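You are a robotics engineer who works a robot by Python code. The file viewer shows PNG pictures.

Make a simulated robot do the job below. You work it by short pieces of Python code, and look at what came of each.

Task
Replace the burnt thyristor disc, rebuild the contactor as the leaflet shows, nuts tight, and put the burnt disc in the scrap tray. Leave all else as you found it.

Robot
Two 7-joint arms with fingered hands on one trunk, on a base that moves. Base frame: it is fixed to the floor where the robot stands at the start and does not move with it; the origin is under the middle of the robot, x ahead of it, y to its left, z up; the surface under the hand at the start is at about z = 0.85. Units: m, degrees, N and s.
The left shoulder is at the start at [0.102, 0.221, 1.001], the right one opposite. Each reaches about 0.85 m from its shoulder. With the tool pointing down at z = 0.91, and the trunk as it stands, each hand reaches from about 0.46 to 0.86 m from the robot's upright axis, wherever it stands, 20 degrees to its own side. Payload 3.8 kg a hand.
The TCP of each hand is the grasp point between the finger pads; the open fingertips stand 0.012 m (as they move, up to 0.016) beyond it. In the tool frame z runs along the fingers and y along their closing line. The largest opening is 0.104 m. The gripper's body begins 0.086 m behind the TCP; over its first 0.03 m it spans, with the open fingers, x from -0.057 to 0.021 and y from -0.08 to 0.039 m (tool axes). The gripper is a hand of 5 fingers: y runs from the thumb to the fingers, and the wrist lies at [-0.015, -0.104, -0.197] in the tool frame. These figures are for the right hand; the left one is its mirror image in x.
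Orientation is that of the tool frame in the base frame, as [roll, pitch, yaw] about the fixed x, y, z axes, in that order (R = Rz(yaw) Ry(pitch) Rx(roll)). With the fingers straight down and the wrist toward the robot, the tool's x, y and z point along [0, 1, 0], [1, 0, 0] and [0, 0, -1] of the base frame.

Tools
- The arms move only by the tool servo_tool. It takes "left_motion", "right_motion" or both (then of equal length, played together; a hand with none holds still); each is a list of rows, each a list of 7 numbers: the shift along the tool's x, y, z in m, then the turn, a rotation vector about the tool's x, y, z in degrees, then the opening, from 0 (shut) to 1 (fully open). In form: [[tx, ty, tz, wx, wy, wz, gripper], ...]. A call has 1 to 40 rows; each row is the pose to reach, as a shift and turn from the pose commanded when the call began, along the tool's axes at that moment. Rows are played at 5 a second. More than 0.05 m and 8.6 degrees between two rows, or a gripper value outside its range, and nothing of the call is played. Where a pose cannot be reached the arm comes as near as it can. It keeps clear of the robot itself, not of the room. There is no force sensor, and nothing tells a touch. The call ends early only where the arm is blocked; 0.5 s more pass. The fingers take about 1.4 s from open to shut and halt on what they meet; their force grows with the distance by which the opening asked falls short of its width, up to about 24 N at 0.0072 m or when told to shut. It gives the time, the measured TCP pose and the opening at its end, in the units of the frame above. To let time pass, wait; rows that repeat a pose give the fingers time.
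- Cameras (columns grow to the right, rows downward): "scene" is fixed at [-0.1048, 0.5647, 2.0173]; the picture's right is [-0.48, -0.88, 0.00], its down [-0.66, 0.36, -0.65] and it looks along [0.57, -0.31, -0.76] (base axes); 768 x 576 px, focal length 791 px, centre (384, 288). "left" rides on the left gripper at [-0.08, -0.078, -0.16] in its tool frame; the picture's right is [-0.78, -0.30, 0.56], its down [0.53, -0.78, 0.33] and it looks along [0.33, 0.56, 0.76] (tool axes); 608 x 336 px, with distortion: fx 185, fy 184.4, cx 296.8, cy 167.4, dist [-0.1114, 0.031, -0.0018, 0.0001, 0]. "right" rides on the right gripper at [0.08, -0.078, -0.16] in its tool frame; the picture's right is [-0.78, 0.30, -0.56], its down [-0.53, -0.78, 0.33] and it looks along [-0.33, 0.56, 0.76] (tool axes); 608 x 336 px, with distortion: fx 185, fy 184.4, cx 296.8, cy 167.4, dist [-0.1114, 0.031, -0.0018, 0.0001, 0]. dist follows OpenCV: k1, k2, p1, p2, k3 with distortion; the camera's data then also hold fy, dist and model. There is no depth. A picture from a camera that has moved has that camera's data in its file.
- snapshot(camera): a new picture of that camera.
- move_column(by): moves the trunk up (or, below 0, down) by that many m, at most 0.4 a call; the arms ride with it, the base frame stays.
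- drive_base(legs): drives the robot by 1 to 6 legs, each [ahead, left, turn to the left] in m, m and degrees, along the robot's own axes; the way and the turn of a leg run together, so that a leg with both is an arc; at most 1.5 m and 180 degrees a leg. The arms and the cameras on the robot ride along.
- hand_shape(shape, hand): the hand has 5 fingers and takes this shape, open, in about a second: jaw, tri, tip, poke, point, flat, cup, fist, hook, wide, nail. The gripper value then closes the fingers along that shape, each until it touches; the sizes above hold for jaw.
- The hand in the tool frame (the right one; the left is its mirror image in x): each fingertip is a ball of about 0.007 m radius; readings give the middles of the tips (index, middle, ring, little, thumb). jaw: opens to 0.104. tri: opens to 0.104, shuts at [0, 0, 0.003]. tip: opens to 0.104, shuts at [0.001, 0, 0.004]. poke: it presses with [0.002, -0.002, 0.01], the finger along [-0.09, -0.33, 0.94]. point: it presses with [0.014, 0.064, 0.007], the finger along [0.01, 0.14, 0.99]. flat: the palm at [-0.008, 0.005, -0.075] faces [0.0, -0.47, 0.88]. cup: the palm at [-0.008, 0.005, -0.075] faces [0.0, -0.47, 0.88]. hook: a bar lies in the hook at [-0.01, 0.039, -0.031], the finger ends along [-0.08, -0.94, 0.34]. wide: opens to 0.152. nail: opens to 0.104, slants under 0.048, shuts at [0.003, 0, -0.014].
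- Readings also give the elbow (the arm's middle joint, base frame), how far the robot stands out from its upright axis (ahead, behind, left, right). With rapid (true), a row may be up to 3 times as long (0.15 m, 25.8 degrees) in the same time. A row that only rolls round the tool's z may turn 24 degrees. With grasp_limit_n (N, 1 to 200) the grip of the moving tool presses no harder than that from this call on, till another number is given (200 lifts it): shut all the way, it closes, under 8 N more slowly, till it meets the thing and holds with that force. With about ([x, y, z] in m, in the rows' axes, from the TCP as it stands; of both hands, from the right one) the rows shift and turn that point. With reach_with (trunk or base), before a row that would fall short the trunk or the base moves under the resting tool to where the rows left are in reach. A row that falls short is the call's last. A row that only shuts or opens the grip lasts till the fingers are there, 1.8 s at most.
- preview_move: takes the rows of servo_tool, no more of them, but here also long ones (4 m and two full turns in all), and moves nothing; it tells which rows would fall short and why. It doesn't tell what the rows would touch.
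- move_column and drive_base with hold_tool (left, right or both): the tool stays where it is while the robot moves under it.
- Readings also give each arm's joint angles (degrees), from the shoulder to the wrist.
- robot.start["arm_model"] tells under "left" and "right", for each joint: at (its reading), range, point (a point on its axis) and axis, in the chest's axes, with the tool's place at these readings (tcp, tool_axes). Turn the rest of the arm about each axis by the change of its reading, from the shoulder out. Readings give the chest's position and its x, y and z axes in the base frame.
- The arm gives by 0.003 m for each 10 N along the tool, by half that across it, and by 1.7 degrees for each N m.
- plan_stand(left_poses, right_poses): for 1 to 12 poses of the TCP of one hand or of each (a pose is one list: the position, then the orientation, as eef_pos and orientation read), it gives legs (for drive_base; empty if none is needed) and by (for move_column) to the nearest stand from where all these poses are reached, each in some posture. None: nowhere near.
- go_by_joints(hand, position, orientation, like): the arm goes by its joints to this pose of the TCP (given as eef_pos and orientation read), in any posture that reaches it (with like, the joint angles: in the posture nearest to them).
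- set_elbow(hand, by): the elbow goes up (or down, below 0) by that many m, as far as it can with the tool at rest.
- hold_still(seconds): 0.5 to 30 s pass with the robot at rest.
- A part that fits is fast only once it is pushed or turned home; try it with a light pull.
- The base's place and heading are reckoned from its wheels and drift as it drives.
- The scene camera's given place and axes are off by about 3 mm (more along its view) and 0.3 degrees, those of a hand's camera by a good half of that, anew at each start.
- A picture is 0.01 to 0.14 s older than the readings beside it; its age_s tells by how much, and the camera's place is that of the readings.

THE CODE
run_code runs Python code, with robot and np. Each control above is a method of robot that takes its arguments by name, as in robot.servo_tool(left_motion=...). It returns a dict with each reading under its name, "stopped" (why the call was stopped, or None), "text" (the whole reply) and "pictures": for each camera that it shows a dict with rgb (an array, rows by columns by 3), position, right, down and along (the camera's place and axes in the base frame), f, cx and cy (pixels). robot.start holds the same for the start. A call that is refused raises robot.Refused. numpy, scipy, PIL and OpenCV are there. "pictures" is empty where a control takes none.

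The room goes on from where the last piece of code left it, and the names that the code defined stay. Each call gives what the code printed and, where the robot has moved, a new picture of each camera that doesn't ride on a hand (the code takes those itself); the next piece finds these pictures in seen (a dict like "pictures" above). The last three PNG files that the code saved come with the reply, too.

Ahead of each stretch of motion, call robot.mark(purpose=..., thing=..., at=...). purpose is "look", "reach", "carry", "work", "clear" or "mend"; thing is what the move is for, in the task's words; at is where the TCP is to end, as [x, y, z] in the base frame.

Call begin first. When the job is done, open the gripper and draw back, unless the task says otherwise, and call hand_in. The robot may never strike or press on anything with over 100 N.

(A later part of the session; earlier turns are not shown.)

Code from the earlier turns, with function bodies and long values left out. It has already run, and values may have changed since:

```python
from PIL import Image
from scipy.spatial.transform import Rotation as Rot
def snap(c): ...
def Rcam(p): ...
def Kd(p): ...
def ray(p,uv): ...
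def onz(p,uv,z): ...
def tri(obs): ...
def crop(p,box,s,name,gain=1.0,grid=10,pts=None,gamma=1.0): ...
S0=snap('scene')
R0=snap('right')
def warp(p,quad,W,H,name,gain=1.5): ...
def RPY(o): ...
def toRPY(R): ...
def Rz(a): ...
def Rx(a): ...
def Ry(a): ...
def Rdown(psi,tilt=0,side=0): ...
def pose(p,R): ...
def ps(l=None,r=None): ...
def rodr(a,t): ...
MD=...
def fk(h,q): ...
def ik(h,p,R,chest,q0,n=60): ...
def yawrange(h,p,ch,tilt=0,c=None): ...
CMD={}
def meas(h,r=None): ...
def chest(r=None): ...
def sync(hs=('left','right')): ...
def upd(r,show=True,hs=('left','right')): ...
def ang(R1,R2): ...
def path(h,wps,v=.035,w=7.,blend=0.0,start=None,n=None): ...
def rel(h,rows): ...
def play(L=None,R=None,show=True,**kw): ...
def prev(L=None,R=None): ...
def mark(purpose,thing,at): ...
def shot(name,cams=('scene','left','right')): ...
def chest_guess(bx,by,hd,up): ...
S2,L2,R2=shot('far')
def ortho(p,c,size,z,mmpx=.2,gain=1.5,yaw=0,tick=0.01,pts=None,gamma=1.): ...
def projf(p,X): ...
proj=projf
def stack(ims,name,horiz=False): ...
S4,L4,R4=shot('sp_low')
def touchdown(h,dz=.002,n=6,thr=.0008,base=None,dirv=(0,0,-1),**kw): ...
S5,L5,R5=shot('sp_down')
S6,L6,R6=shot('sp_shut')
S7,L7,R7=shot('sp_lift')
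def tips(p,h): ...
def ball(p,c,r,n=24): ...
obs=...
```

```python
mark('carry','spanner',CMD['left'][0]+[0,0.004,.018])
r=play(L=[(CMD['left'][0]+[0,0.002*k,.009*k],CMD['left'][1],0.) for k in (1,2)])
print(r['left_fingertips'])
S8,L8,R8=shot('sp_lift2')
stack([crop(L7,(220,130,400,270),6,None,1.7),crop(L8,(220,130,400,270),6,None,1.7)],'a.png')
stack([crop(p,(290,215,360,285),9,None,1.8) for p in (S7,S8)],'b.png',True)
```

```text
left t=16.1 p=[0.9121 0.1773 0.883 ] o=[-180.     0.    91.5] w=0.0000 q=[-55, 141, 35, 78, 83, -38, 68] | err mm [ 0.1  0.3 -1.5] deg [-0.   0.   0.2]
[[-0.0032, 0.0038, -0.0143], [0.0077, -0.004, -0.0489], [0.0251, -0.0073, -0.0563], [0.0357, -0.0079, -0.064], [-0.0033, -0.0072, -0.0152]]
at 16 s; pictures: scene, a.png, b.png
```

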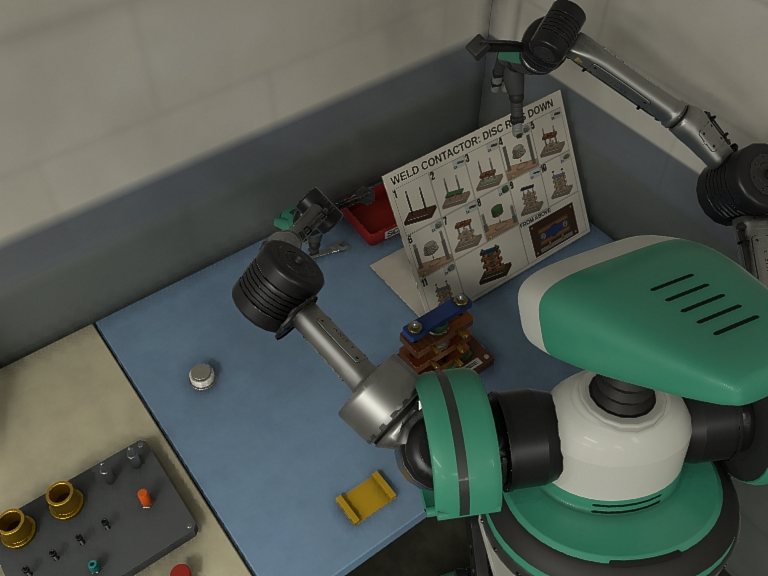

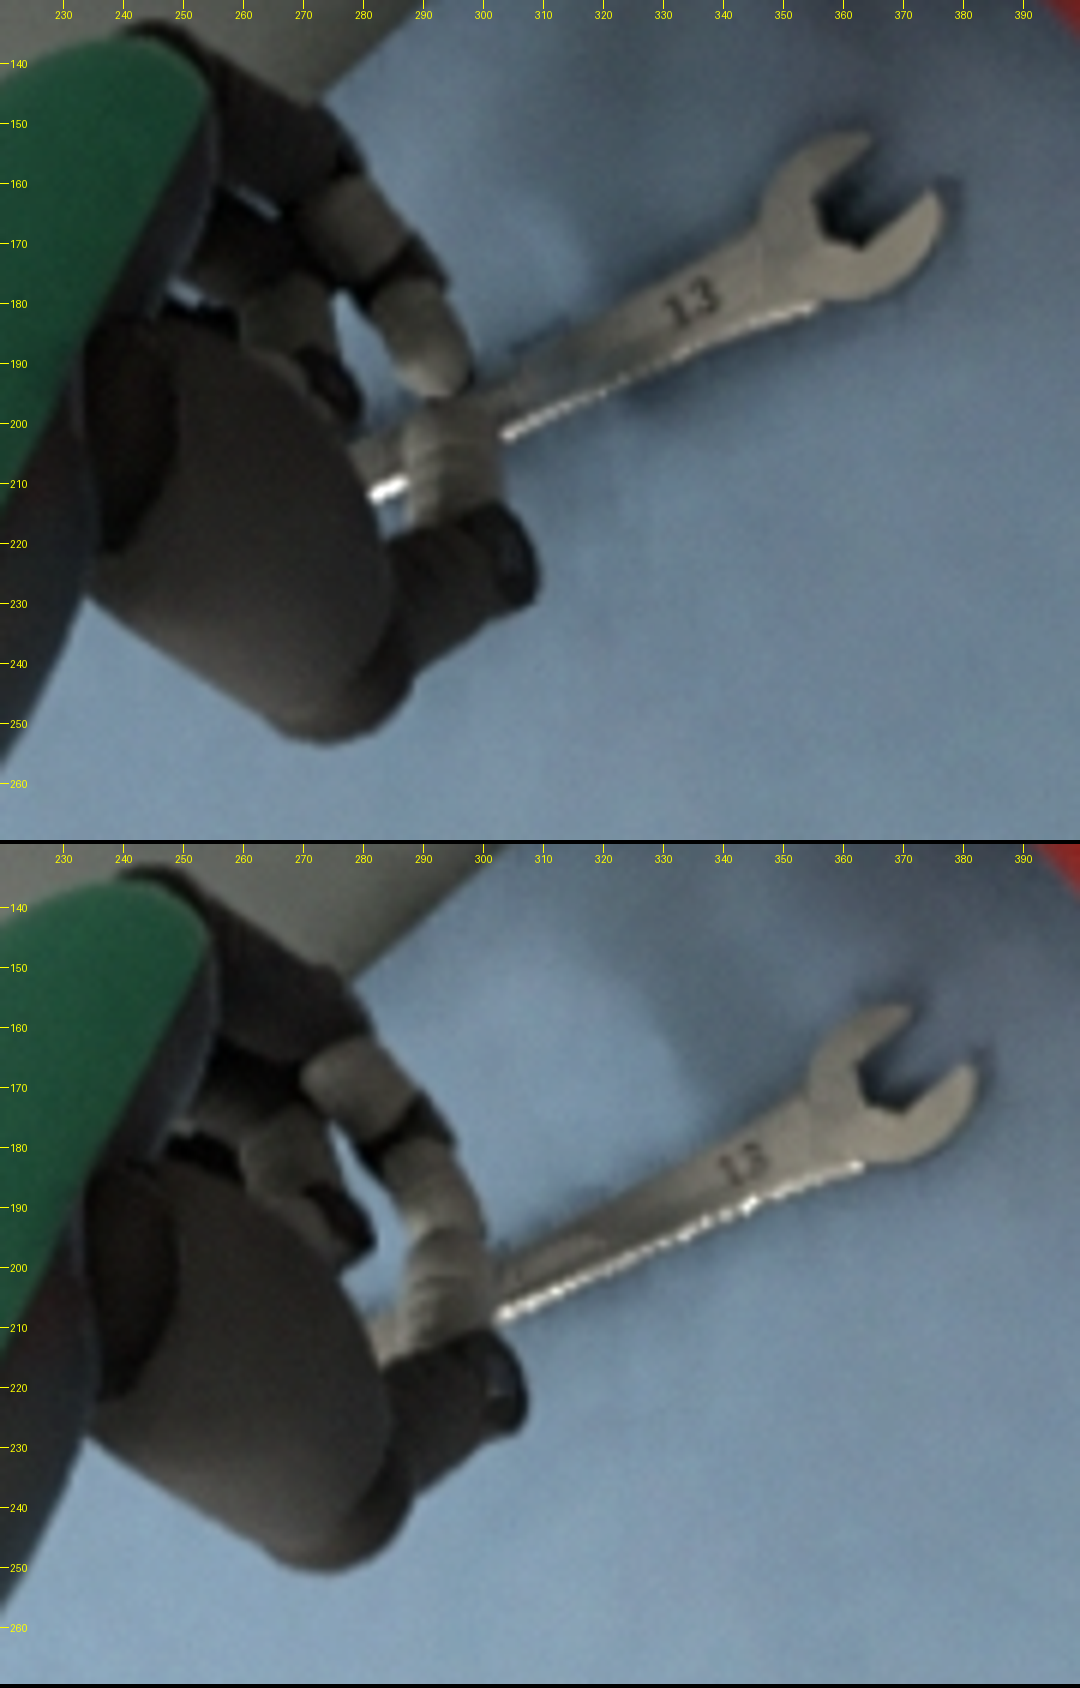

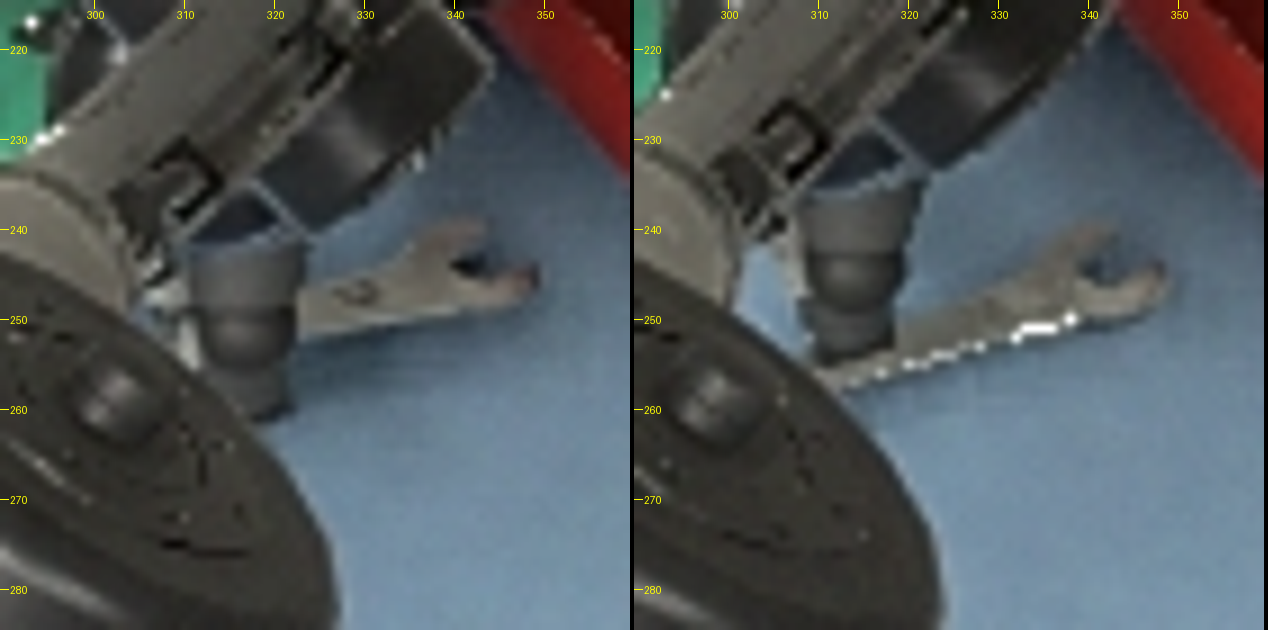

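```python
stack([ortho(L8,(.908,.175),(.07,.21),.855,.17,1.7),ortho(S8,(.908,.175),(.07,.21),.855,.17,1.7),ortho(L4,(.908,.175),(.07,.21),.855,.17,1.7)],'a.png')
crop(L8,(200,150,330,270),9,'b.png',2.0,gamma=.8)
```

```text
at 16 s; pictures: a.png, b.png
```

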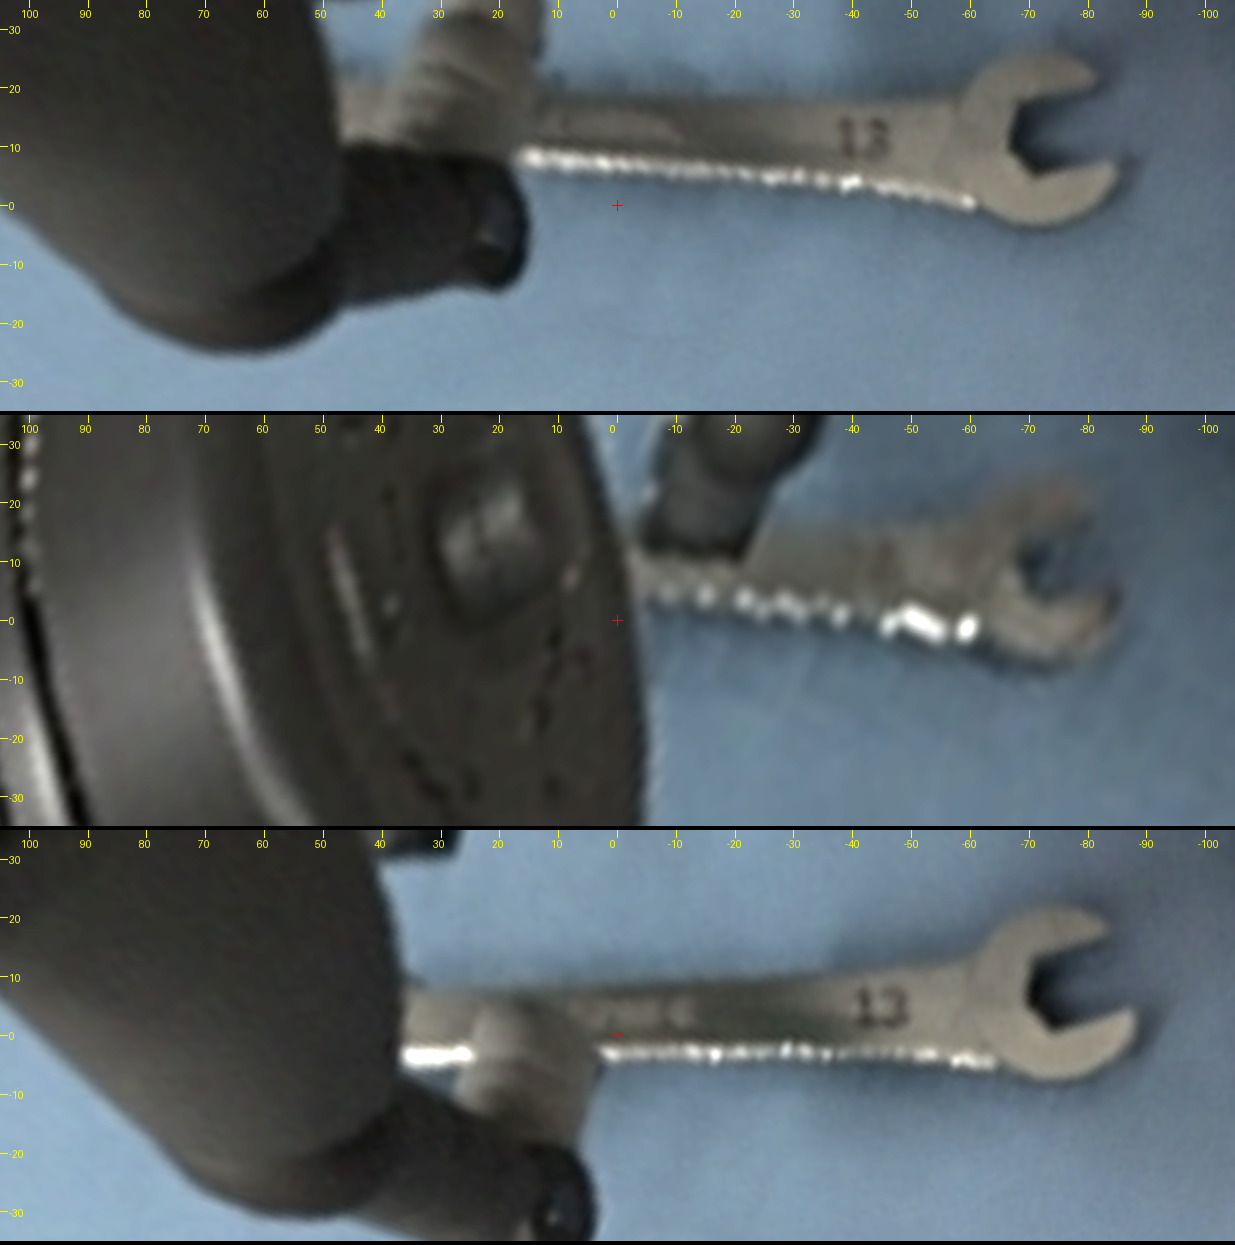

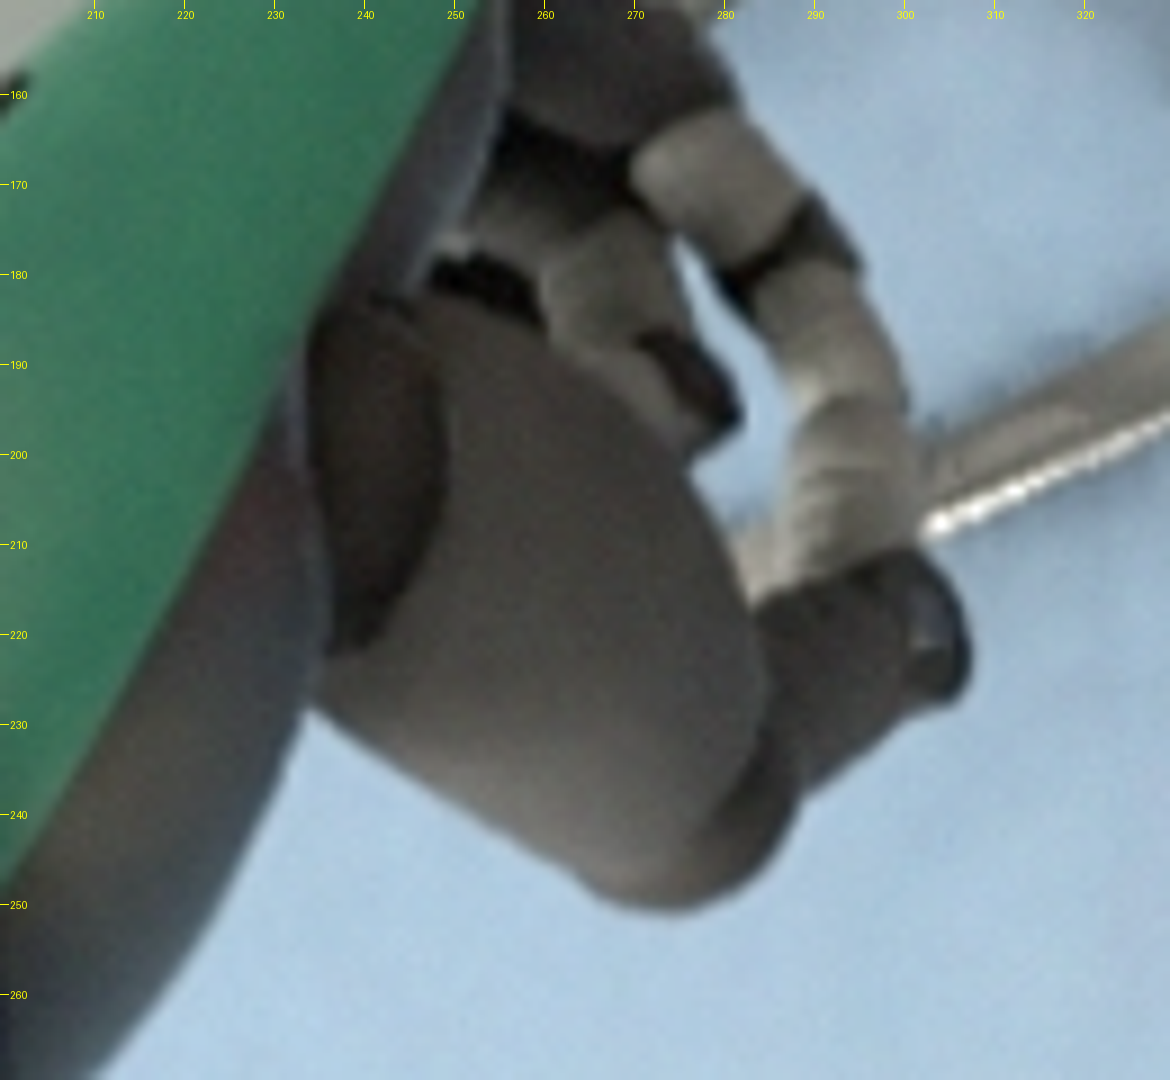

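```python
mark('mend','spanner',[.9183,.1715,.8385])
r=play(L=path('left',[([.9183,.1715,.868],Rdown(86.5),.22,.008),([.9183,.1715,.856],None,.22,.006),([.9183,.1715,.8385],None,.22,.005)]),grasp_limit_n=5)
print(r['left_fingertips'])
S9,L9,R9=shot('sp_down2')
crop(L9,(220,130,400,270),7,'a.png',1.8)
```

```text
left t=18.2 p=[0.9195 0.1725 0.843 ] o=[180.    0.1  86.5] w=0.0236 q=[-62, 142, 36, 72, 83, -32, 63] | err mm [1.2 1.  4.5] deg [-0.1  0.   0. ]
[[-0.0027, 0.0182, -0.0154], [0.0085, -0.0042, -0.0475], [0.0243, -0.0067, -0.0562], [0.0356, -0.0081, -0.0618], [-0.0021, -0.0196, -0.015]]
at 18 s; pictures: scene, a.png
```

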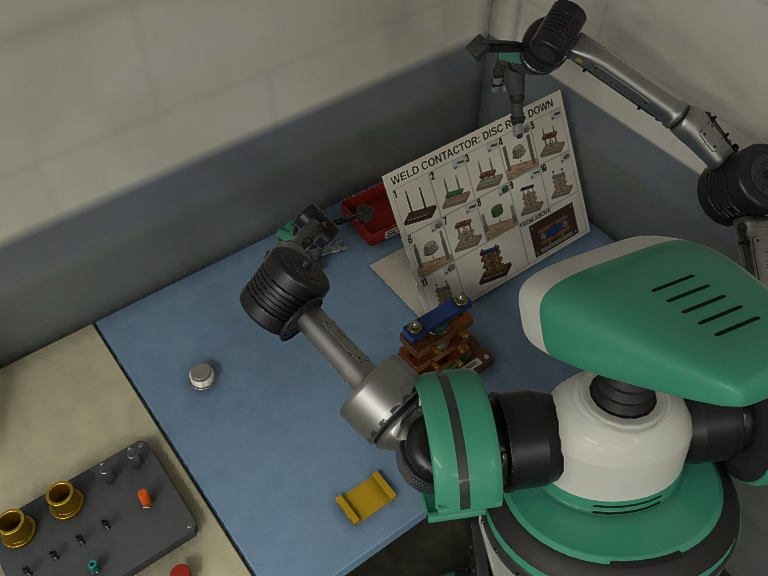

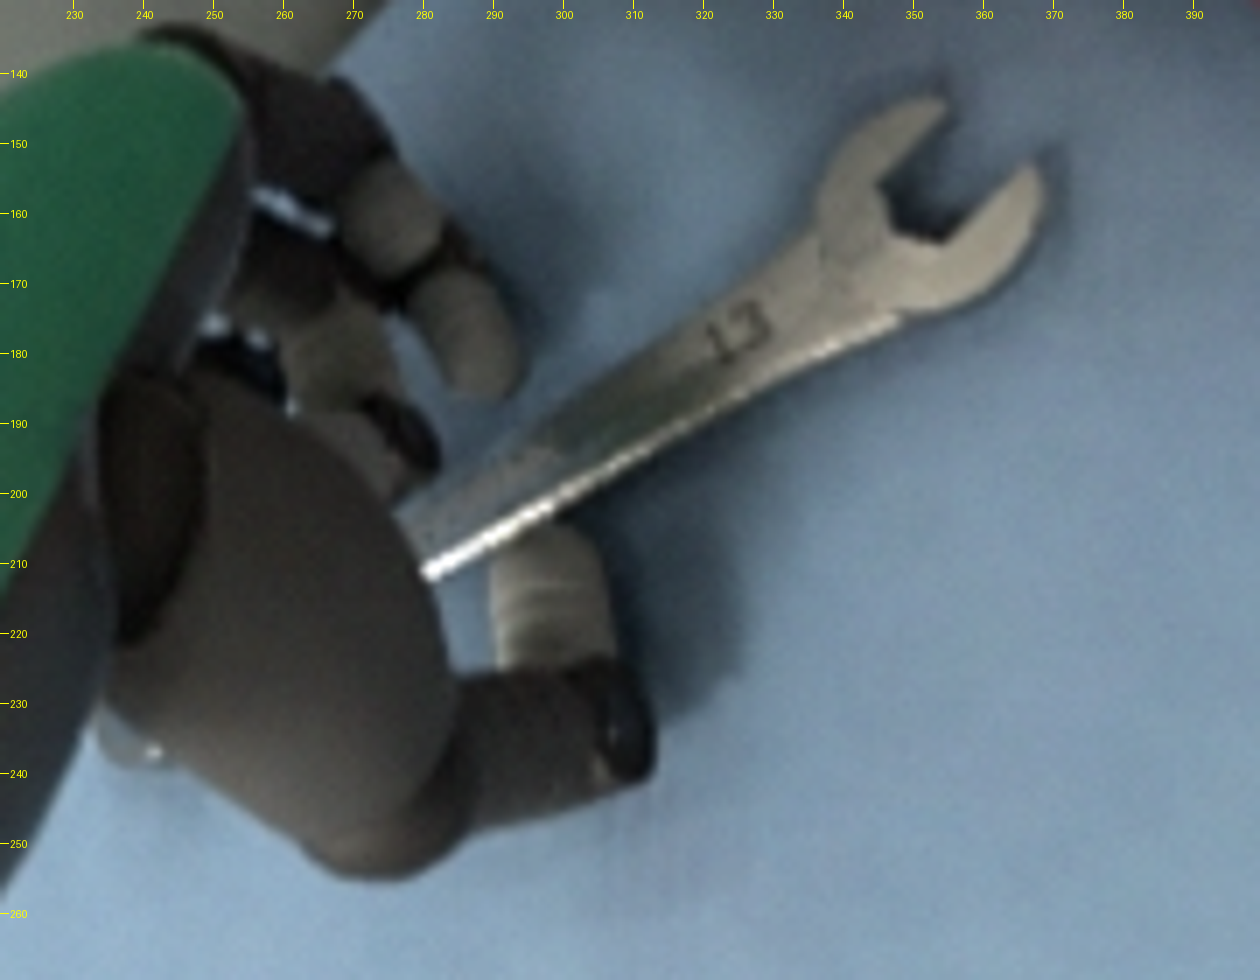

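```python
mark('mend','spanner',[.9183,.1715,.8432])
p=np.array([.9183,.1715,.8432]);R=CMD['left'][1]
r=play(L=[(p,R,.22),(p,R,0.),(p,R,0.),(p,R,0.)],grasp_limit_n=15)
print(r['left_fingertips'])
S10,L10,R10=shot('sp_shut2')
stack([crop(q,(270,170,320,225),9,None,2.2,gamma=.8,pts=proj(q,np.vstack([ball(q,tips(q,'left')[i],.007) for i in (0,4)]))) for q in (L9,L10,L6)],'a.png',True)
stack([crop(q,(310,225,360,275),9,None,1.8) for q in (S9,S10)],'b.png',True)
crop(L10,(220,130,400,270),7,'c.png',1.8)
```

```text
left t=19.5 p=[0.9178 0.1732 0.8442] o=[-179.9    0.1   86.7] w=0.0113 q=[-61, 142, 35, 73, 83, -32, 63] | err mm [-0.5  1.7  1. ] deg [-0.1  0.1  0.2]
[[-0.004, 0.0109, -0.0142], [0.0088, -0.0041, -0.0484], [0.0243, -0.0067, -0.0562], [0.0356, -0.0081, -0.0618], [-0.0031, -0.0138, -0.0157]]
at 19 s; pictures: scene, a.png, b.png, c.png
```

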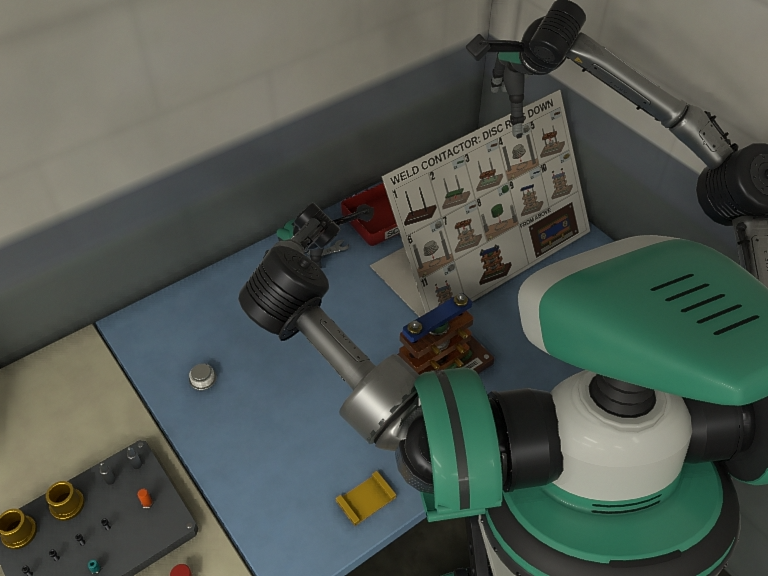

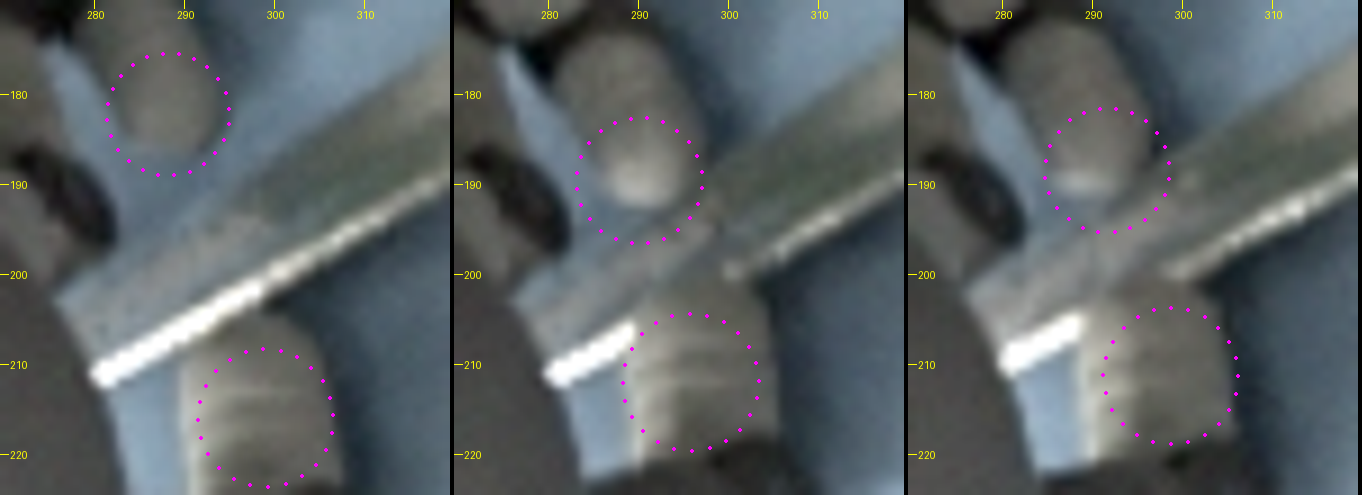

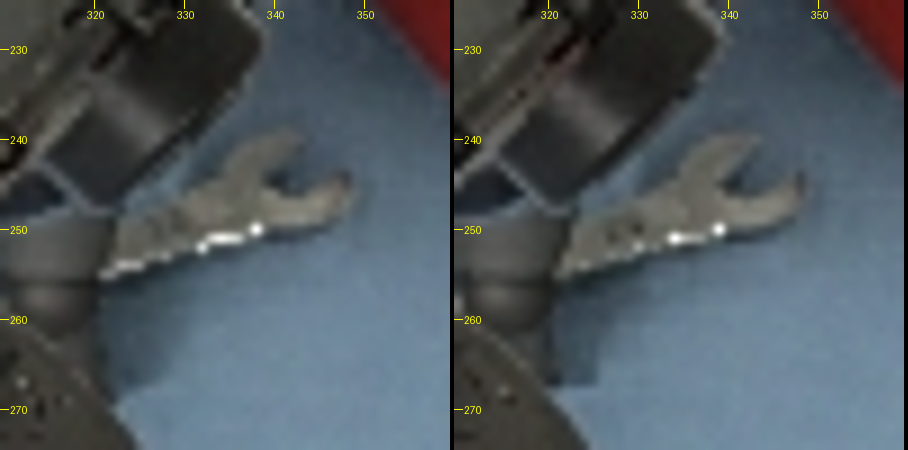

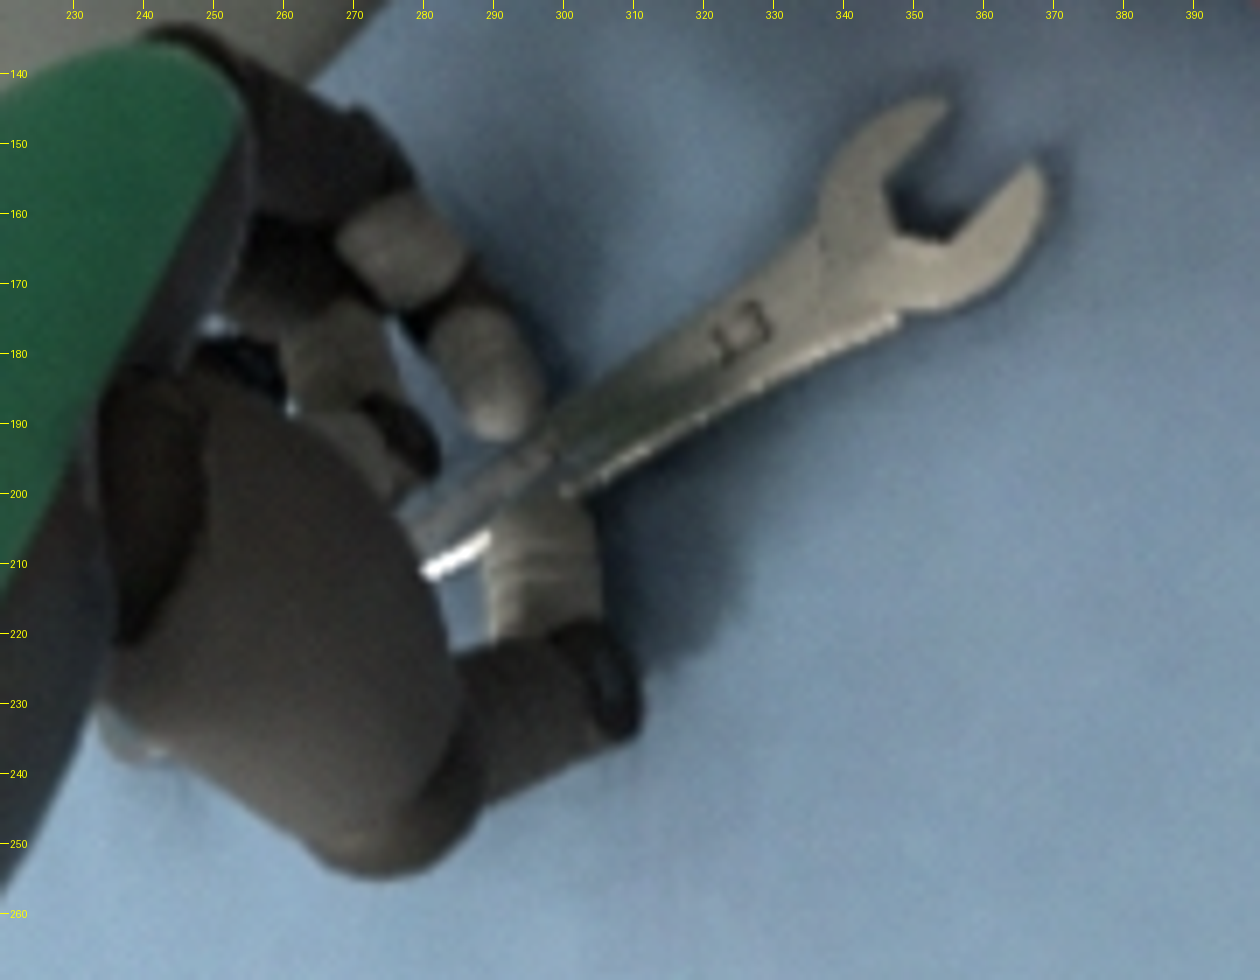

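```python
mark('carry','spanner',CMD['left'][0]+[0,0,.024])
r=play(L=[(CMD['left'][0]+[0,0,z],CMD['left'][1],0.) for z in (.002,.008,.016,.024)],grasp_limit_n=5)
print(r['left_fingertips'])
S11,L11,R11=shot('sp_lift3')
stack([crop(q,(310,225,360,275),9,None,1.8) for q in (S10,S11)],'b.png',True)
crop(L11,(220,130,400,270),7,'c.png',1.8)
```

```text
left t=20.8 p=[0.919  0.1735 0.8655] o=[-179.8    0.1   86.7] w=0.0068 q=[-59, 141, 36, 74, 85, -34, 61] | err mm [ 0.7  2.  -1.7] deg [-0.1  0.2  0.2]
[[-0.0048, 0.0092, -0.0146], [0.0087, -0.0028, -0.0574], [0.0252, -0.0054, -0.0639], [0.0365, -0.006, -0.0697], [-0.002, -0.013, -0.0147]]
at 21 s; pictures: scene, b.png, c.png
```

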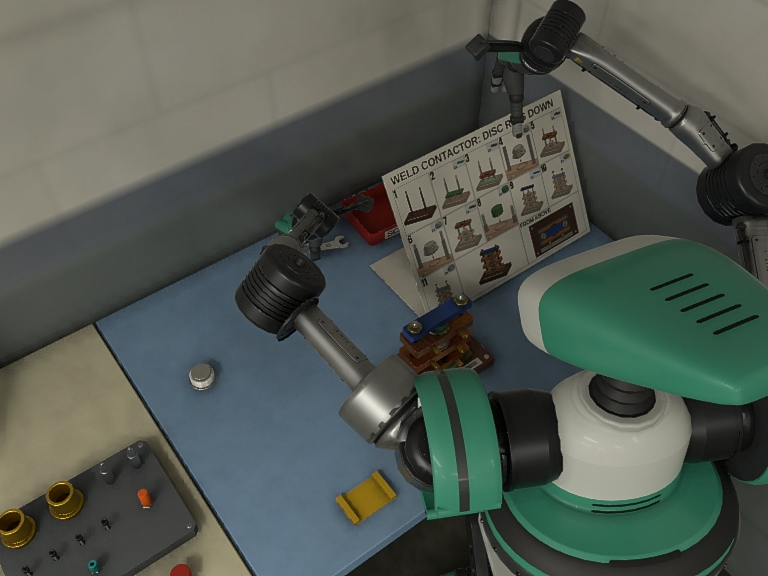

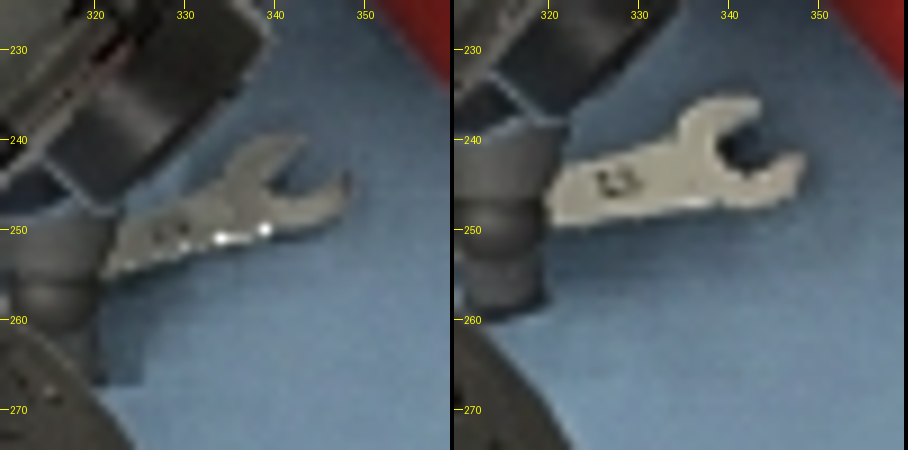

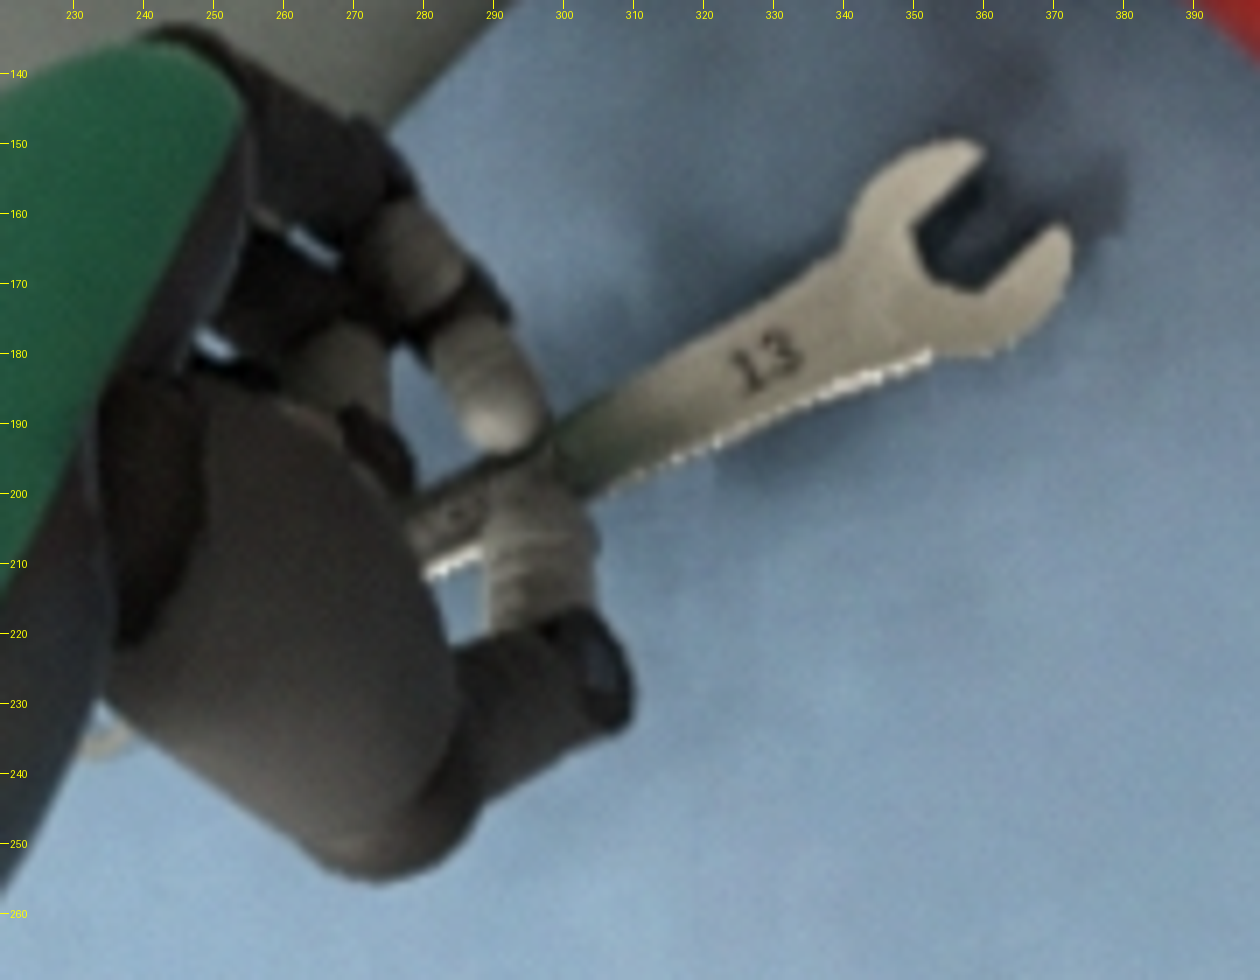

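```python
def ik2(h,p,R,ch,q0,n=40,margin=3):
    cp,cR=ch; p=cR.T@(np.array(p)-cp); R=cR.T@R; m=MD[h]; lo=m['rng'][:,0]+margin; hi=m['rng'][:,1]-margin
    q=np.clip(np.array(q0,float),lo,hi)
    for it in range(n):
        x,Rr,P,A=fk(h,q); e=np.r_[p-x,0.25*Rot.from_matrix(R@Rr.T).as_rotvec()]
        if np.linalg.norm(e)<2e-4: break
        J=np.vstack([np.cross(A,x-P).T,0.25*A.T]); free=np.ones(7,bool)
        for k in range(4):
            Jf=J*free; dq=Jf.T@np.linalg.solve(Jf@Jf.T+2e-4*np.eye(6),e)
            bad=free&(((q<=lo+1e-6)&(dq<0))|((q>=hi-1e-6)&(dq>0)))
            if not bad.any(): break
            free&=~bad
        s=np.abs(dq).max()
        if s>.35: dq*=.35/s
        q=np.clip(q+np.degrees(dq),lo,hi)
    return q,np.linalg.norm(e),(cR@P.T).T+cp
SEED={'left':[[37,101,22,114,106,-97,28],[60,50,-30,100,40,-80,40],[100,20,60,90,110,-100,110],[-30,110,20,120,90,-50,50],[0,60,0,130,60,-70,30]],'right':[[128,10,-78,64,-101,95,-128],[37,101,-22,114,-106,97,-28],[60,50,30,100,-40,80,-40],[-30,110,-20,120,-90,50,-50],[0,60,0,130,-60,70,-30]]}
def ikm(h,p,R,ch):
    for s in SEED[h]:
        o=ik2(h,p,R,ch,s)
        if o[1]<1e-3: return o
    return None
def yr(h,p,ch,c,tilt=0):
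    o=ikm(h,p,Rdown(c,tilt),ch)
    if o is None: return None
    out=[]
    for s in (-10,10):
        q=o[0];a=c
        while abs(a-c)<150:
            q2,e,_=ik2(h,p,Rdown(a+s,tilt),ch,q,20)
            if e>.001:break
            q=q2;a+=s
        out.append(a)
    return out
for b in [(0,.06,0,.12),(0,.08,0,.12),(.03,.08,0,.12),(.03,.06,7,.12),(.03,.08,0,.17),(.06,.08,7,.17),(.06,.08,7,.22),(.06,.05,7,.22)]:
    ch=chest_guess(*b)
    print(b,'R nutR',yr('right',[.569,.05,1.02],ch,90),'R nutL',yr('right',[.557,.145,1.02],ch,90),'R tab',yr('right',[.5,-.15,.85],ch,98),'L nutL',yr('left',[.557,.145,1.02],ch,70),'L ring',yr('left',[.46,.04,1.02],ch,10),'L rest',yr('left',[.405,.315,.855],ch,97),yr('left',[.405,.315,.95],ch,97),'L disc',yr('left',[.742,.463,.86],ch,110))
```

```text
(0, 0.06, 0, 0.12) R nutR [-10, 130] R nutL [30, 140] R tab [-52, 128] L nutL [0, 100] L ring [10, 50] L rest None None L disc [90, 140]
(0, 0.08, 0, 0.12) R nutR [-10, 130] R nutL [20, 140] R tab [-52, 118] L nutL [10, 90] L ring [-110, 160] L rest None None L disc [80, 140]
(0.03, 0.08, 0, 0.12) R nutR [-20, 140] R nutL [10, 140] R tab [-52, 128] L nutL [-10, 100] L ring [10, 40] L rest None None L disc [60, 160]
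(0.03, 0.06, 7, 0.12) R nutR [-30, 140] R nutL [0, 150] R tab [-52, 128] L nutL [30, 70] L ring [-120, 160] L rest None None L disc [80, 140]
(0.03, 0.08, 0, 0.17) R nutR [-20, 130] R nutL [10, 140] R tab [-52, 128] L nutL [10, 80] L ring [-140, 160] L rest [-53, 177] None L disc [80, 140]
(0.06, 0.08, 7, 0.17) R nutR [-60, 140] R nutL [-30, 150] R tab [-52, 128] L nutL [-80, 220] L ring [-140, 160] L rest [-53, 177] None L disc [80, 140]
(0.06, 0.08, 7, 0.22) R nutR [-60, 140] R nutL [-20, 150] R tab [-52, 128] L nutL [-60, 210] L ring [-130, 160] L rest [-53, 187] [-53, 167] L disc None
(0.06, 0.05, 7, 0.22) R nutR [-50, 140] R nutL [0, 150] R tab [-52, 138] L nutL [-70, 220] L ring [-140, 160] L rest [-53, 197] [-53, 177] L disc None
at 21 s; pictures: none, as the robot has not moved
```

```python
mark('carry','spanner',[.72,.30,.885])
rows=path('left',[([.91,.20,.882],Rdown(87),0.,.012),([.86,.27,.885],Rdown(88),0.,.028),([.72,.30,.885],Rdown(92),0.,.03)],blend=1.5)
print(prev(L=rows)[:100])
r=play(L=rows)
print(r['left_fingertips'])
S12,L12,R12=shot('sp_mid')
crop(L12,(200,120,420,280),6,'c.png',1.8)
```

```text
every row is in reach
left fingertips at the last pose, as now bent (base frame): [[0.729, 0.297, 0.
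left t=23.7 p=[0.7196 0.2999 0.8856] o=[-180.     0.4   91.9] w=0.0068 q=[-19, 71, 24, 128, 45, -73, 53] | err mm [-0.4 -0.1  0.6] deg [-0.4 -0.  -0.1]
[[-0.0048, 0.0092, -0.0146], [0.0087, -0.0028, -0.0574], [0.0252, -0.0054, -0.0639], [0.0365, -0.006, -0.0697], [-0.002, -0.013, -0.0147]]
at 24 s; pictures: scene, c.png
```

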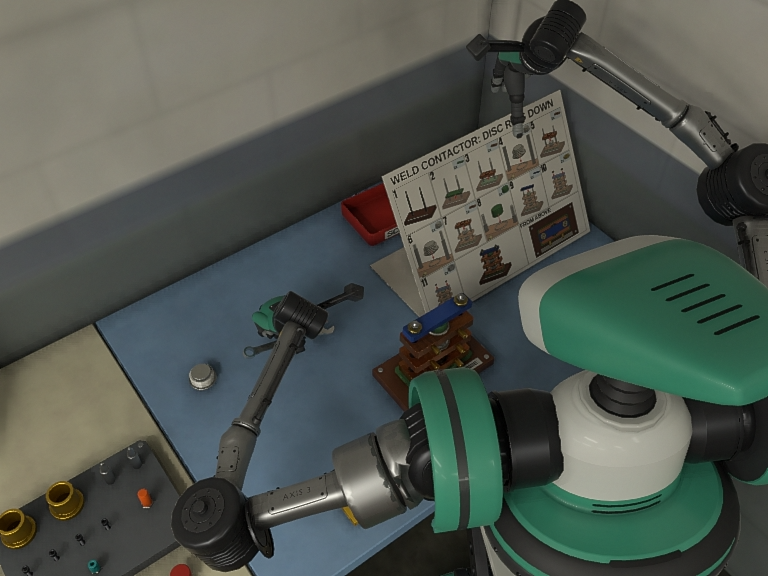

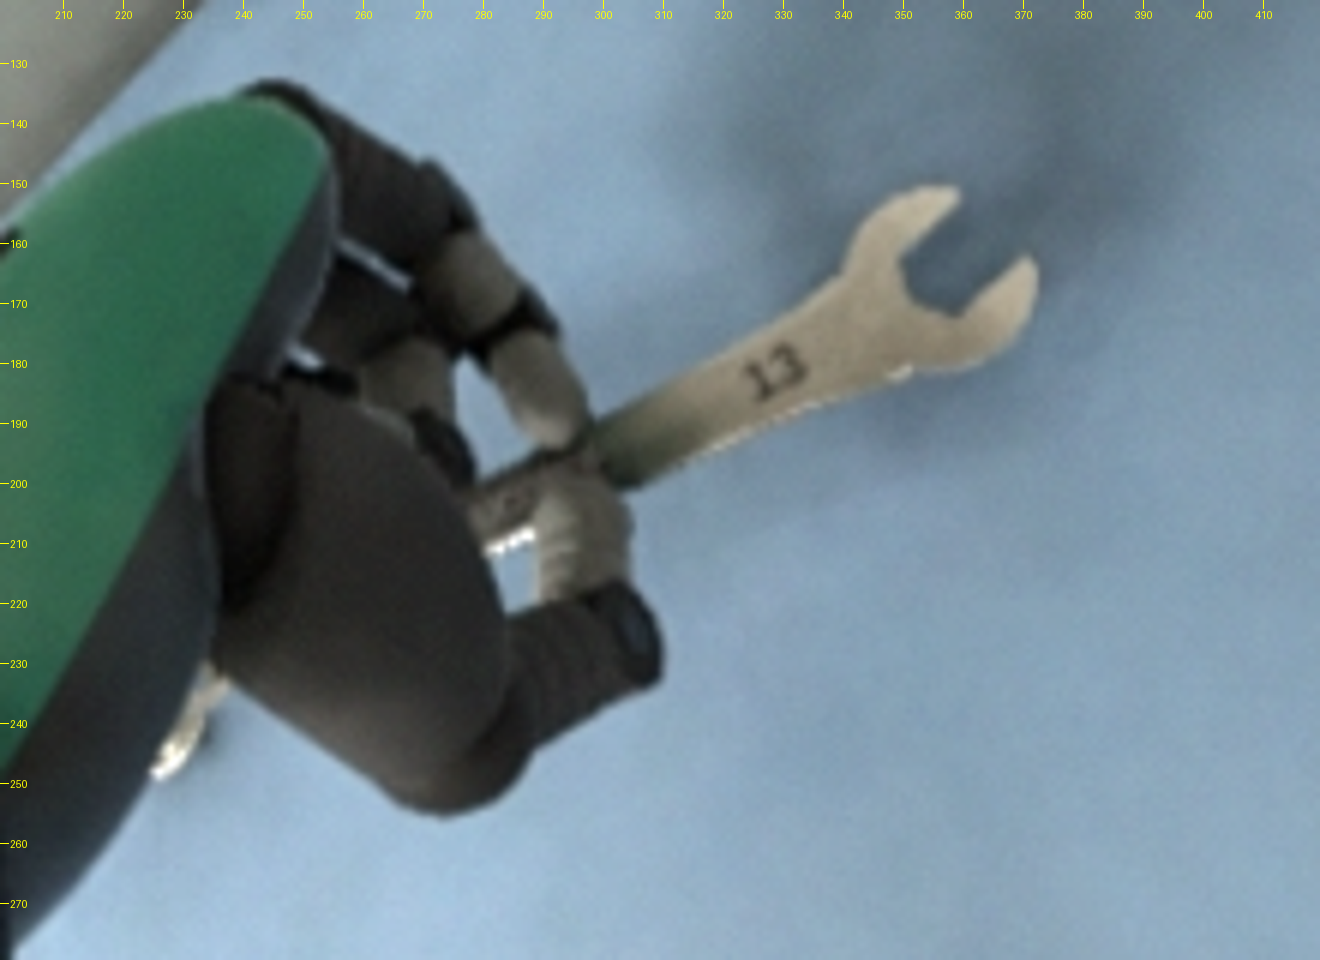

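```python
print('corner',tri([(S0,(489,36)),(R0,(415,119.5)),(R2,(334.5,103.5))]))
def ok(h,p,R,ch):
    o=ikm(h,p,R,ch); return None if o is None else o[0].round(0).astype(int).tolist()
for b in [(.03,.10,0,.22),(.05,.10,5,.22),(.05,.12,0,.22),(.07,.12,5,.22),(.05,.10,5,.17),(.05,.10,5,.12),(.07,.12,5,.12)]:
    ch=chest_guess(*b)
    print(b,'R nutR',yr('right',[.569,.05,1.02],ch,90),'R nutL',yr('right',[.557,.145,1.02],ch,90),'R tab',yr('right',[.5,-.15,.85],ch,98),yr('right',[.55,-.28,.85],ch,98),'L nutL',yr('left',[.557,.145,1.02],ch,70),'L ring',yr('left',[.46,.04,1.02],ch,10),'L rest',yr('left',[.405,.315,.855],ch,97),yr('left',[.405,.315,.92],ch,97),'L disc',yr('left',[.742,.463,.86],ch,110),'L seat',yr('left',[.563,.097,.91],ch,97),yr('left',[.563,.097,1.05],ch,97))
```

```text
corner (array([ 1.0871, -0.3428,  1.1064]), [array([ 1.05, -0.06]), array([-0.28, -0.49]), array([-0.1, -0. ])])
(0.03, 0.1, 0, 0.22) R nutR [-20, 130] R nutL [10, 140] R tab [-52, 118] [-52, 98] L nutL [-50, 210] L ring [-130, 160] L rest [-53, 187] [-53, 177] L disc None L seat [-33, 177] [-43, 187]
(0.05, 0.1, 5, 0.22) R nutR [-60, 140] R nutL [-20, 140] R tab [-52, 128] [-52, 98] L nutL [-50, 210] L ring [-110, 160] L rest [-53, 187] [-53, 177] L disc None L seat [-33, 157] [-43, 177]
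(0.05, 0.12, 0, 0.22) R nutR [-40, 130] R nutL [-10, 140] R tab [-52, 118] [-52, 98] L nutL [-70, 220] L ring [-130, 160] L rest [-53, 187] [-53, 167] L disc [90, 130] L seat [-43, 157] [-53, 187]
(0.07, 0.12, 5, 0.22) R nutR [-60, 140] R nutL [-50, 140] R tab [-52, 118] [-52, 98] L nutL [-70, 210] L ring [-110, 160] L rest [-53, 187] [-53, 167] L disc [90, 130] L seat [-43, 147] [-53, 177]
(0.05, 0.1, 5, 0.17) R nutR [-60, 140] R nutL [-20, 140] R tab [-52, 118] [-52, 98] L nutL [-70, 210] L ring [-120, 160] L rest [-53, 177] None L disc [80, 140] L seat [-53, 187] [-53, 187]
(0.05, 0.1, 5, 0.12) R nutR [-60, 140] R nutL [-20, 150] R tab [-52, 118] [-52, 98] L nutL [-80, 210] L ring [-120, 160] L rest None None L disc [60, 160] L seat [-53, 197] [-53, 187]
(0.07, 0.12, 5, 0.12) R nutR [-60, 140] R nutL [-60, 150] R tab [-52, 118] [-52, 98] L nutL [-80, 220] L ring [-120, 160] L rest None None L disc [40, 180] L seat [-53, 197] [-53, 177]
at 24 s; pictures: none, as the robot has not moved
```

```python
mark('carry','spanner',[.405,.315,.87])
r=upd(robot.drive_base(legs=[[-.108,.022,22]],hold_tool='left')); 
print(r['robot x, y, heading'],r['chest position'],r['left_fingertips'])
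sync()
S13,L13,R13=shot('work0')
Image.fromarray(np.vstack([L13['rgb'],R13['rgb']])).resize((1216,1344),Image.BICUBIC).save('b.png')
```

```text
left t=24.6 p=[0.718  0.3018 0.8857] o=[-179.8    0.1   92. ] w=0.0074 q=[-10, 84, 11, 125, 49, -67, 61] | err mm [-2.   1.8  0.7] deg [-0.1  0.2 -0. ]
right t=24.6 p=[ 0.7115 -0.083   1.249 ] o=[179.8  -0.1  72. ] w=0.1037 q=[128, 11, -79, 64, -101, 95, -128] | err mm [-0.7 24.1  1.7] deg [-0.1 -0.1  1.9]
[0.1639, 0.087, -18.1] [0.1747, 0.083, 1.1476] [[-0.0023, 0.01, -0.0137], [0.0087, -0.0028, -0.0574], [0.0252, -0.0054, -0.0639], [0.0365, -0.006, -0.0697], [-0.002, -0.013, -0.0147]]
at 25 s; pictures: scene, b.png
```

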